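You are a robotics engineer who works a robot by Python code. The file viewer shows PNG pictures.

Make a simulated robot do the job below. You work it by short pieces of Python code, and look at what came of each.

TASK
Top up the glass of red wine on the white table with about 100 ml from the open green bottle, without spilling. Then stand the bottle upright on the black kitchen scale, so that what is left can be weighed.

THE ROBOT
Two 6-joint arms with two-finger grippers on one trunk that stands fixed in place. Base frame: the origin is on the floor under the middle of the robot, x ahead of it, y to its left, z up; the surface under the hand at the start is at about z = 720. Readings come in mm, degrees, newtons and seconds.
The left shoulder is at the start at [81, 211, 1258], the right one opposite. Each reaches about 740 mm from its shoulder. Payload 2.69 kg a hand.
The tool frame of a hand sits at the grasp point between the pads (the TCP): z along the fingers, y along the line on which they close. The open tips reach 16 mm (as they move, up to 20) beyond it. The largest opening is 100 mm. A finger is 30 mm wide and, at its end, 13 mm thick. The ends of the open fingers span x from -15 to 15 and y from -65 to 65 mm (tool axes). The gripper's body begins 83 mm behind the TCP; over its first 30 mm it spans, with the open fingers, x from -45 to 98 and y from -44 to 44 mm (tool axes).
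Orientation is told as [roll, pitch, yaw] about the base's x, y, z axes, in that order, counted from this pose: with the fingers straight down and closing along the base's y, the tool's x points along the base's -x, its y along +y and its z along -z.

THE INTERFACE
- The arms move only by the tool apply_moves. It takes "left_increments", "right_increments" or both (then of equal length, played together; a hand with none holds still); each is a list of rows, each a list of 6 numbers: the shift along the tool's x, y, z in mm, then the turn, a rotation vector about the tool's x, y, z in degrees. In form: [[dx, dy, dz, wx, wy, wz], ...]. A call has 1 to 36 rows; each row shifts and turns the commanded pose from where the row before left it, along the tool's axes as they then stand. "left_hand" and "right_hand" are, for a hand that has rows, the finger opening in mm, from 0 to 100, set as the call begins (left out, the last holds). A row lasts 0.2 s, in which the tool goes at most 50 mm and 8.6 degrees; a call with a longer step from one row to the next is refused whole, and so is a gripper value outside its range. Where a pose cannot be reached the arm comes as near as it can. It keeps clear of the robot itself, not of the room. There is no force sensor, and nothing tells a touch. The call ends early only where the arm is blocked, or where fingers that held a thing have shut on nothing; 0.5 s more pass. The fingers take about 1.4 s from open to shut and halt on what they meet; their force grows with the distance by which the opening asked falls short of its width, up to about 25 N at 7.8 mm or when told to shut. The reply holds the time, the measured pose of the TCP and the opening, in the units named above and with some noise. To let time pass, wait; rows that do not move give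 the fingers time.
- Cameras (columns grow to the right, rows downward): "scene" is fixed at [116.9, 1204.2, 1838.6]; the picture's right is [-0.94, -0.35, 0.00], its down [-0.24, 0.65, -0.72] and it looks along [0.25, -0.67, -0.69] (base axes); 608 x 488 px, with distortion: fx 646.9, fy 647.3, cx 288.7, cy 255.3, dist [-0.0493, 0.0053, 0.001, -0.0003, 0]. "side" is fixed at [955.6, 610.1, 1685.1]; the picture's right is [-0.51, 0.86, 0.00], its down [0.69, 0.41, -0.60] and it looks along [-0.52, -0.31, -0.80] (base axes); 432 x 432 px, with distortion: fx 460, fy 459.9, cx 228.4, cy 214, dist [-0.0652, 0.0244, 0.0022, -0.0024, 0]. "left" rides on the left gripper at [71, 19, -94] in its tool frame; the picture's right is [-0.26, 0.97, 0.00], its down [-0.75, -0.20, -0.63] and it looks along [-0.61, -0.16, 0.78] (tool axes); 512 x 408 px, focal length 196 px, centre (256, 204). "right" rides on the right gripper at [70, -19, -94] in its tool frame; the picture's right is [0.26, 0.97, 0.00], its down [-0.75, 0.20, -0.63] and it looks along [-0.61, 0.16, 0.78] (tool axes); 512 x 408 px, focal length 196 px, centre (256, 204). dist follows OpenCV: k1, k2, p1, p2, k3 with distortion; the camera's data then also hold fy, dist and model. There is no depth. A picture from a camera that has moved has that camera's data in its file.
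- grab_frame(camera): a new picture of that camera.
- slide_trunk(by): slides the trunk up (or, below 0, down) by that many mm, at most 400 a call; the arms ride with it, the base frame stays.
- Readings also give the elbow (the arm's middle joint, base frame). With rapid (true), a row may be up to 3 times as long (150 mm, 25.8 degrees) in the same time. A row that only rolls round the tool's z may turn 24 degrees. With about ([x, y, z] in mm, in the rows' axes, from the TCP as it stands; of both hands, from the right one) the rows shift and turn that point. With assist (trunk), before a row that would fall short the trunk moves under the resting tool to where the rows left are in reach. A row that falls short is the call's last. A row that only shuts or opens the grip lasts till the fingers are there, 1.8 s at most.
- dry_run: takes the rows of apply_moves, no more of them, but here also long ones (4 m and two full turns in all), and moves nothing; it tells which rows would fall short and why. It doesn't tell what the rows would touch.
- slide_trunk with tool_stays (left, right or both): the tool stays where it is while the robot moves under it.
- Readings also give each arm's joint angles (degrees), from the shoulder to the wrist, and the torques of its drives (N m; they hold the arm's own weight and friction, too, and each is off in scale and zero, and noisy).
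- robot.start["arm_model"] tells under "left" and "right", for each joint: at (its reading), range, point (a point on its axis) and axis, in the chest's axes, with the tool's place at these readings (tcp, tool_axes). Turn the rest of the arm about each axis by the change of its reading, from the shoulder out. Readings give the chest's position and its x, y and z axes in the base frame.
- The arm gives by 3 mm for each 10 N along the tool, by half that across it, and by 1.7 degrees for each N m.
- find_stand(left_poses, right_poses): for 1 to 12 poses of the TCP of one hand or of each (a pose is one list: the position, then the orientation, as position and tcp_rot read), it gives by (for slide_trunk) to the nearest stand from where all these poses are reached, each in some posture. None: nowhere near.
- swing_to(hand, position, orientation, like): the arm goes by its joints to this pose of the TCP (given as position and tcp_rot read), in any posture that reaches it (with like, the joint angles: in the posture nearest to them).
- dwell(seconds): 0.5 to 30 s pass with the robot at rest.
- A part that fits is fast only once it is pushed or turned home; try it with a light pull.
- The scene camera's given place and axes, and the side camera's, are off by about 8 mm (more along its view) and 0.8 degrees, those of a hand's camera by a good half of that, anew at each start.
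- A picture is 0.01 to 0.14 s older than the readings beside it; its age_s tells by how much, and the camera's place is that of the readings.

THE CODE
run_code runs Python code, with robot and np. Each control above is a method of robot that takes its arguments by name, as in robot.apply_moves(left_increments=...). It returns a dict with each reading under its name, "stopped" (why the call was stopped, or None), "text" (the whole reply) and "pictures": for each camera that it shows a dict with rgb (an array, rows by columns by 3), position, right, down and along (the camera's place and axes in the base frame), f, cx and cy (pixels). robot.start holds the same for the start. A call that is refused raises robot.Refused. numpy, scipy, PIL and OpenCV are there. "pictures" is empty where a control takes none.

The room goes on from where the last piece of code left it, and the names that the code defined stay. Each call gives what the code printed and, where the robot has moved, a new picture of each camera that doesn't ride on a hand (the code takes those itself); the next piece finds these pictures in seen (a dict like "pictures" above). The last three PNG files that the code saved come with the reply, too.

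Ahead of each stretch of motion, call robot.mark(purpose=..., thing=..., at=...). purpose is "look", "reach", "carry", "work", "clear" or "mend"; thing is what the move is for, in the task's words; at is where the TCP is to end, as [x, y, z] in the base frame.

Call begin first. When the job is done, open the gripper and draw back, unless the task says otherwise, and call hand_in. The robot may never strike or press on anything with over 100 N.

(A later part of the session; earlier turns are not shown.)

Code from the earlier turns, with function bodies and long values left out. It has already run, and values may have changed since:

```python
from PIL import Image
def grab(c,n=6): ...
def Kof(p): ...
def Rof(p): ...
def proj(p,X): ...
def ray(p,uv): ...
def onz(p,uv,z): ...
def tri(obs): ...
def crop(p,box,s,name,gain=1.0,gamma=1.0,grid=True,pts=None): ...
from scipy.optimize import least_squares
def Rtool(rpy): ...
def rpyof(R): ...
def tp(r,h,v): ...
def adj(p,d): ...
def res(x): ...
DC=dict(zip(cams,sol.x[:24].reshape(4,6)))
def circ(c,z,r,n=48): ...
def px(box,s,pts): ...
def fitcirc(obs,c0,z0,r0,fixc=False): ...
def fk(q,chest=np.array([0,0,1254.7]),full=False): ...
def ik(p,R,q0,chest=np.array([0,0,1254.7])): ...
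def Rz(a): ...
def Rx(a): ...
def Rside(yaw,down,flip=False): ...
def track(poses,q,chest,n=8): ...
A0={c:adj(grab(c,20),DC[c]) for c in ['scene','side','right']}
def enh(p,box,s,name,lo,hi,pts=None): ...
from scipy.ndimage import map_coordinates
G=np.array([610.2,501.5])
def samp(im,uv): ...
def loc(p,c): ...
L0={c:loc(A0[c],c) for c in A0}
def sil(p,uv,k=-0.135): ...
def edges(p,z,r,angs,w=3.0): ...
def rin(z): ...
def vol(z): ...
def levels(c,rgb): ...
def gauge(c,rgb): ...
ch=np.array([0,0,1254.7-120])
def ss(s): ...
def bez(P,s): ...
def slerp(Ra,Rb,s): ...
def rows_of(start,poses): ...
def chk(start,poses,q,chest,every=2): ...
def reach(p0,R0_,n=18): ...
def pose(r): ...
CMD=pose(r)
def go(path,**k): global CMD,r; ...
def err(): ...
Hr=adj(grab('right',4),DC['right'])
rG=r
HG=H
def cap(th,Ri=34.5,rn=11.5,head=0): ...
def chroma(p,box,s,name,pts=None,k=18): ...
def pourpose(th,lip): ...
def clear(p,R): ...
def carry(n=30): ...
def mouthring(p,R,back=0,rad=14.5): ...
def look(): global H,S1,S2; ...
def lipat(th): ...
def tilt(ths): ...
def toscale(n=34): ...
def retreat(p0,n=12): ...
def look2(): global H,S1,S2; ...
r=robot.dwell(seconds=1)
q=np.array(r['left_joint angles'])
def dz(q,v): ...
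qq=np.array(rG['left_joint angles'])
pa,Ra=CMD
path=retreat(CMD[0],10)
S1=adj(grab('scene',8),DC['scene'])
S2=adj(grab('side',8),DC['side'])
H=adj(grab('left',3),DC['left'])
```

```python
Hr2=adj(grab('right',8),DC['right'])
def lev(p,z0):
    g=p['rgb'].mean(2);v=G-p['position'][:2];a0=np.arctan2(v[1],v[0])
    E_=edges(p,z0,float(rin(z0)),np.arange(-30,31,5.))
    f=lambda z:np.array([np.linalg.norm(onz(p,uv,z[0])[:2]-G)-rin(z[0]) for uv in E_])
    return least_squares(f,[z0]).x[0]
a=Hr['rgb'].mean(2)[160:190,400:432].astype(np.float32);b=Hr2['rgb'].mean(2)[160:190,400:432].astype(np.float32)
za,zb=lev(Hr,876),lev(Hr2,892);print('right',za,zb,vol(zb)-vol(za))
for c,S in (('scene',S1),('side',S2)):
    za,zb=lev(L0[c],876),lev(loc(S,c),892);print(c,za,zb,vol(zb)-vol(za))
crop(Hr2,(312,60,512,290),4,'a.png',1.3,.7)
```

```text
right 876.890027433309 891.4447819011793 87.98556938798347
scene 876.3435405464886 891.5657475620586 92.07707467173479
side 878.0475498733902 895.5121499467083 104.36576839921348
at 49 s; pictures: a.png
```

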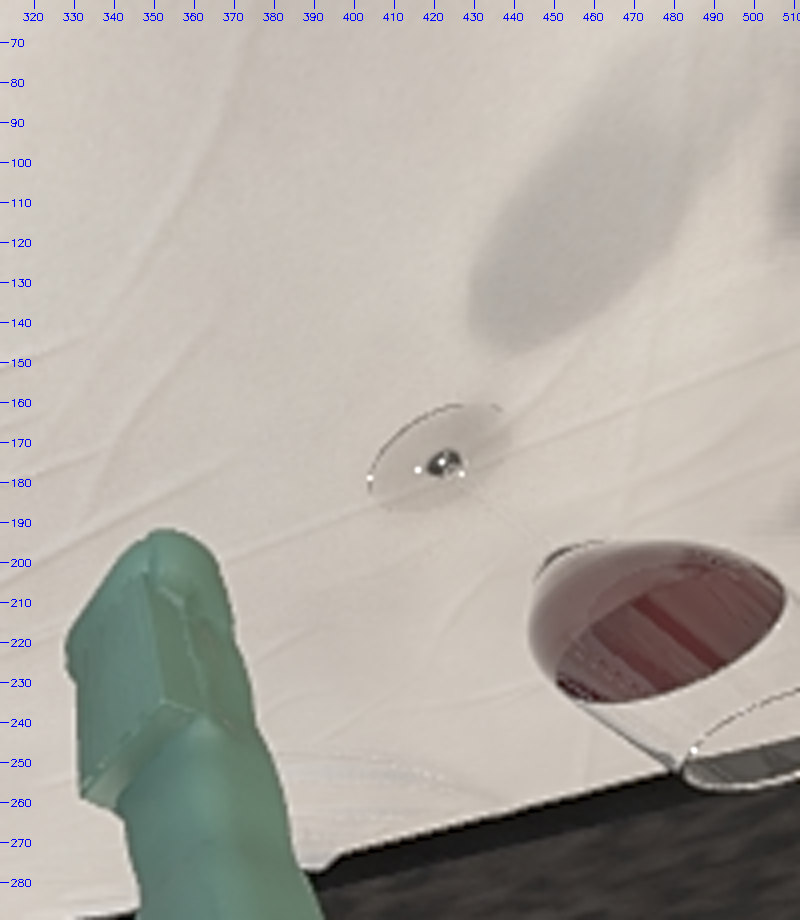

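```python
A1={c:adj(grab(c,16),DC[c]) for c in ['scene','side','right','left']}
crop(Hr,(432,185,512,265),12,'a.png',1.3,.8)
crop(A1['right'],(432,185,512,265),12,'b.png',1.3,.8)
enh(A0['scene'],(150,284,208,338),12,'t0.png',10,90);enh(A1['scene'],(150,284,208,338),12,'t1.png',10,90)
Image.fromarray(np.hstack([np.array(Image.open('t0.png')),np.array(Image.open('t1.png'))])).save('c.png')
import os;os.remove('t0.png');os.remove('t1.png')
hb=(350,110)
rimpts=px(hb,6,[(185,772),(250,752),(345,745),(420,752),(540,785),(620,830),(643,925),(590,962),(520,976),(435,980),(350,968),(300,948)])
winepts=px(hb,6,[(75,515),(115,535),(220,555),(330,570),(420,573),(510,568),(630,552),(720,530),(780,508)])
print('rim',fitcirc([(HG,rimpts)],G,948,36,True));print('wine',fitcirc([(HG,winepts)],G,876,44,True))
for nm,P_,k in (('upper',[(650,905),(690,805),(740,690),(780,580),(790,520)],-.16),('upperL',[(85,540),(115,620),(150,700)],-.16),('lower',[(810,470),(795,410),(750,345),(700,290)],.5),('lowerL',[(62,490),(70,430),(110,360),(160,290)],.5)):
    def sil2(p,uv,k):
        d=ray(p,uv);t=np.linspace(100,600,5001);X=p['position']+t[:,None]*d
        rho=np.linalg.norm(X[:,:2]-G,axis=1);i=np.argmin(rho-k*X[:,2]);return float(round(X[i,2],1)),float(round(rho[i],1))
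    print(nm,[sil2(HG,uv,k) for uv in px(hb,6,P_)])
```

```text
rim (array([952.9 ,  36.32]), array([ 0.24, -0.19, -0.1 , -0.06, -0.05,  0.26, -0.07,  0.3 ,  0.05,  0.58,  0.44, -1.4 ]))
wine (array([878.16,  47.14]), array([-0.82, -0.84, -2.15, -0.1 ,  0.79,  0.78,  0.71,  0.64,  0.98]))
upper [(951.9, 36.1), (932.4, 39.3), (911.8, 43.1), (894.2, 45.6), (885.4, 45.8)]
upperL [(887.9, 42.5), (904.4, 38.6), (921.6, 33.7)]
lower [(882.1, 47.7), (873.1, 45.6), (863.3, 40.7), (855.0, 35.5)]
lowerL [(881.5, 46.2), (869.6, 44.0), (857.2, 36.8), (846.0, 28.7)]
at 49 s; pictures: a.png, b.png, c.png
```

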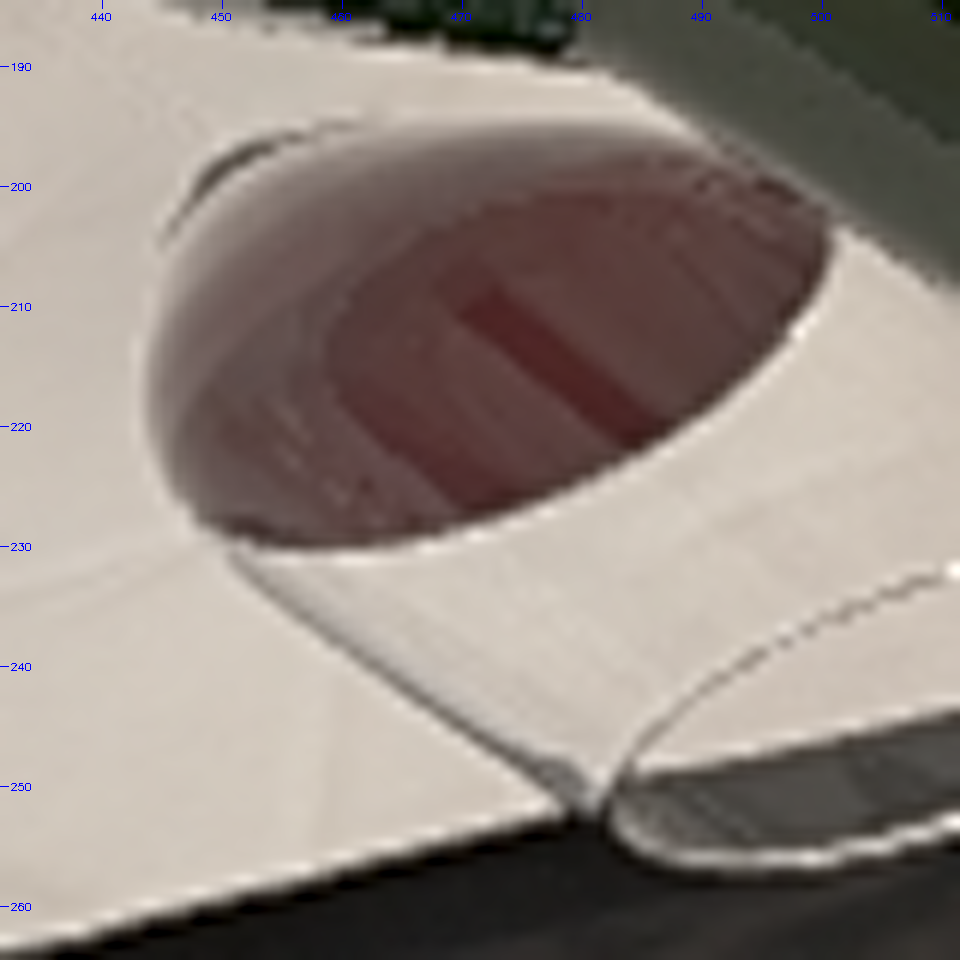

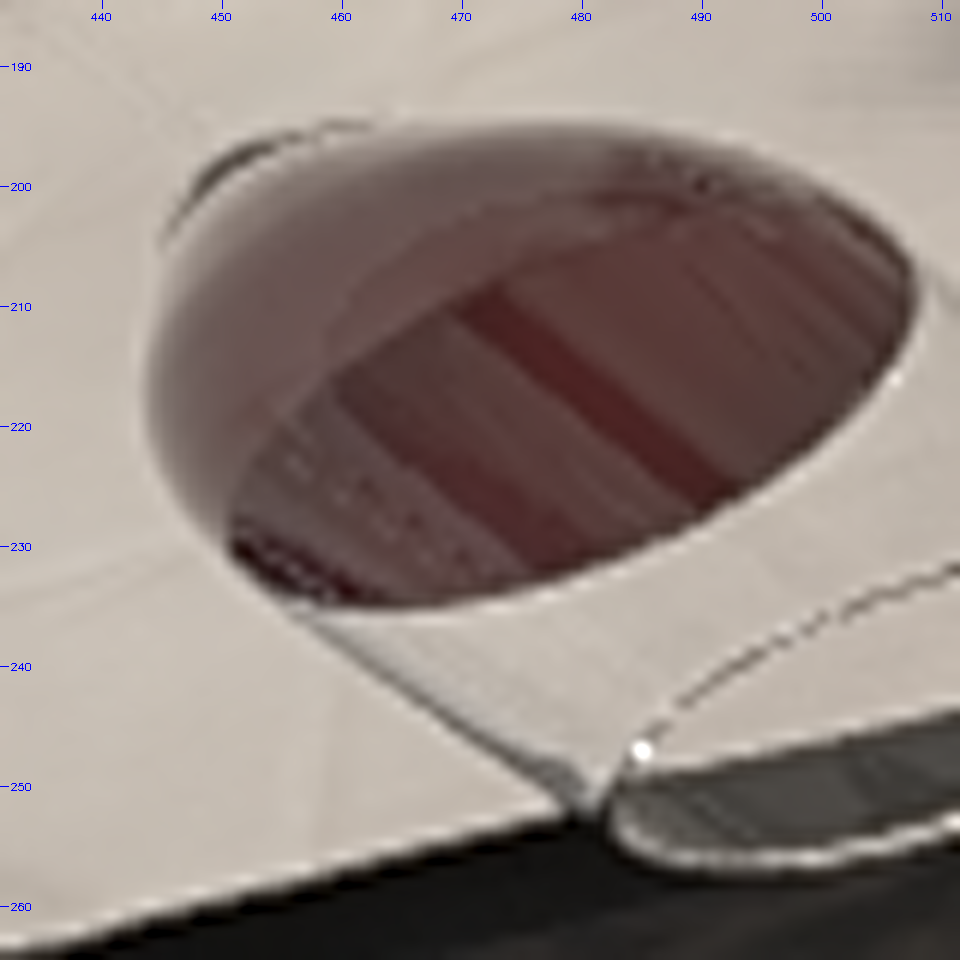

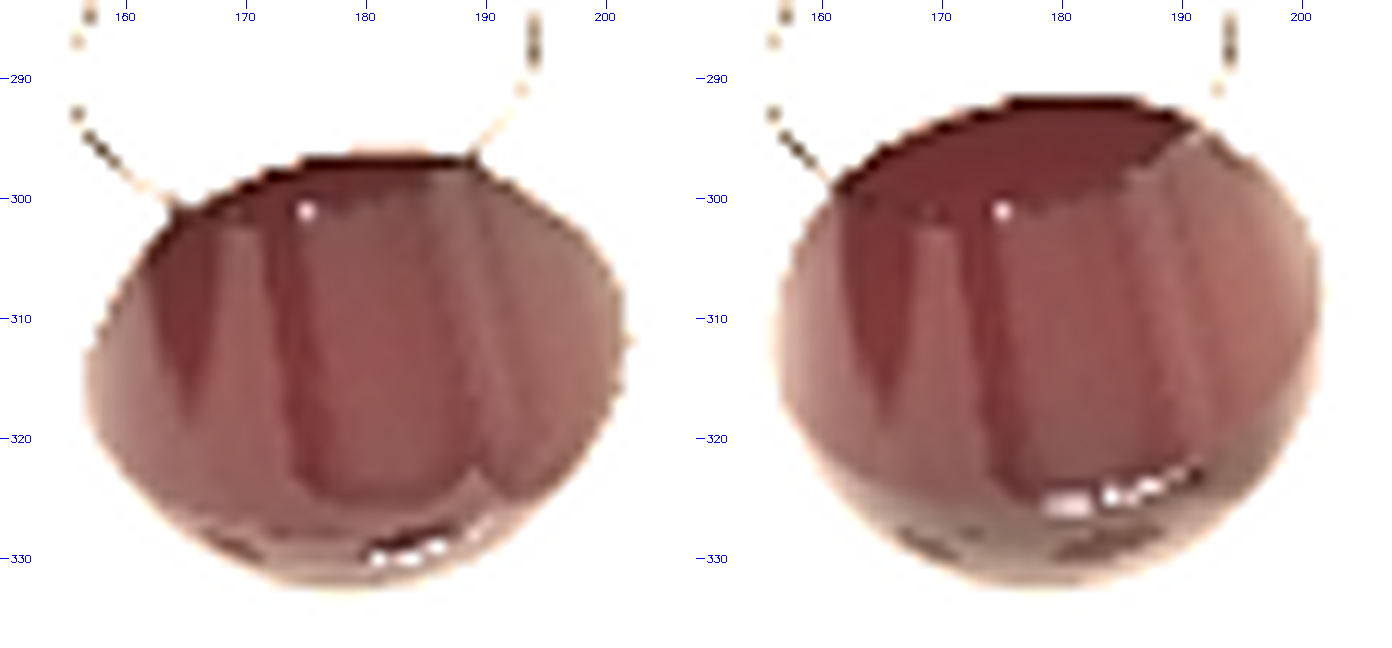

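```python
pR=dict(A1['right']);pB=dict(pR);pB['rgb']=Hr['rgb']
# registration on the rim
def reg(a,b,box):
    yy,xx=np.mgrid[box[1]:box[3],box[0]:box[2]];A=a.mean(2)[yy,xx];g=b.mean(2)
    return least_squares(lambda x:(x[2]*map_coordinates(g,[yy+x[1],xx+x[0]],order=3)+x[3]-A).ravel(),[0.01,0.01,1,0],loss='soft_l1',diff_step=None).x
o=reg(Hr['rgb'],pR['rgb'],(465,238,508,262));print(o,reg(Hr['rgb'],pR['rgb'],(438,190,465,215)))
pB['cx']=pR['cx']-o[0];pB['cy']=pR['cy']-o[1]
bx=(432,185)
nearA=px(bx,12,[(228,515),(255,455),(330,378),(400,330),(480,287),(580,243),(660,215)])
nearB=px(bx,12,[(172,440),(205,380),(260,325),(330,272),(640,152)])
farB=edges(pB,876.5,44.5,np.arange(-72,73,6.));farA=edges(pR,891,43.8,np.arange(-72,73,6.))
fa=fitcirc([(pR,list(farA)+nearA*2)],G,891,44);fb=fitcirc([(pB,list(farB)+nearB*2)],G,876,44)
for nm,p,E_ in (('before',pB,list(farB)+nearB*2),('after',pR,list(farA)+nearA*2),('beforefar',pB,farB),('afterfar',pR,farA)):
    v=G-p['position'][:2];n=np.array([-v[1],v[0]])/np.linalg.norm(v)
    s=least_squares(lambda x:[np.linalg.norm(onz(p,uv,x[0])[:2]-G-n*x[2])-x[1] for uv in E_],[880,44,0]);print(nm,s.x,s.fun.std())
rowsA=[];rhs=[]
for c,pb,pa_,an in (('right',pB,pR,np.arange(-24,25,3.)),('scene',L0['scene'],loc(A1['scene'],'scene'),np.arange(-12,25,2.)),('side',L0['side'],loc(A1['side'],'side'),np.r_[-44:-19:2,10:26:2]*1.)):
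    e=[]
    for p,z in ((pb,876),(pa_,890.5)):
        E_=edges(p,z,44.5,an,2.6);e.append(least_squares(lambda x:[np.linalg.norm(onz(p,uv,x[0])[:2]-G)-44.5 for uv in E_],[z]).x[0])
    k=e[1]-least_squares(lambda x:[np.linalg.norm(onz(p,uv,x[0])[:2]-G)-45.5 for uv in E_],[z]).x[0]
    print(c,e,e[1]-e[0],k);rowsA.append([1,k]);rhs.append(e[1]-e[0])
print('dz,dr',np.linalg.lstsq(np.array(rowsA),np.array(rhs),rcond=None)[0])
```

```text
[-0.08  0.03  1.07  0.57] [-0.19  0.02  1.01 -0.45]
before [876.81  44.35  -0.98] 0.4166980726131977
after [890.63  44.54  -0.92] 0.5024289587409831
beforefar [877.25  43.68  -0.9 ] 0.37000982160848433
afterfar [891.17  43.66  -0.78] 0.26183905014083714
right [np.float64(876.8872427901026), np.float64(890.8071427499755)] 13.91989995987285 0.5191998851950075
scene [np.float64(876.1910902743371), np.float64(890.116674368328)] 13.925584093990892 1.073727916208668
side [np.float64(878.2405269046949), np.float64(891.8602376215824)] 13.619710716887539 2.164351609840537
dz,dr [14.07 -0.2 ]
at 49 s; pictures: none, as the robot has not moved
```

Request:
hand_in()

```text
Handed in.
```

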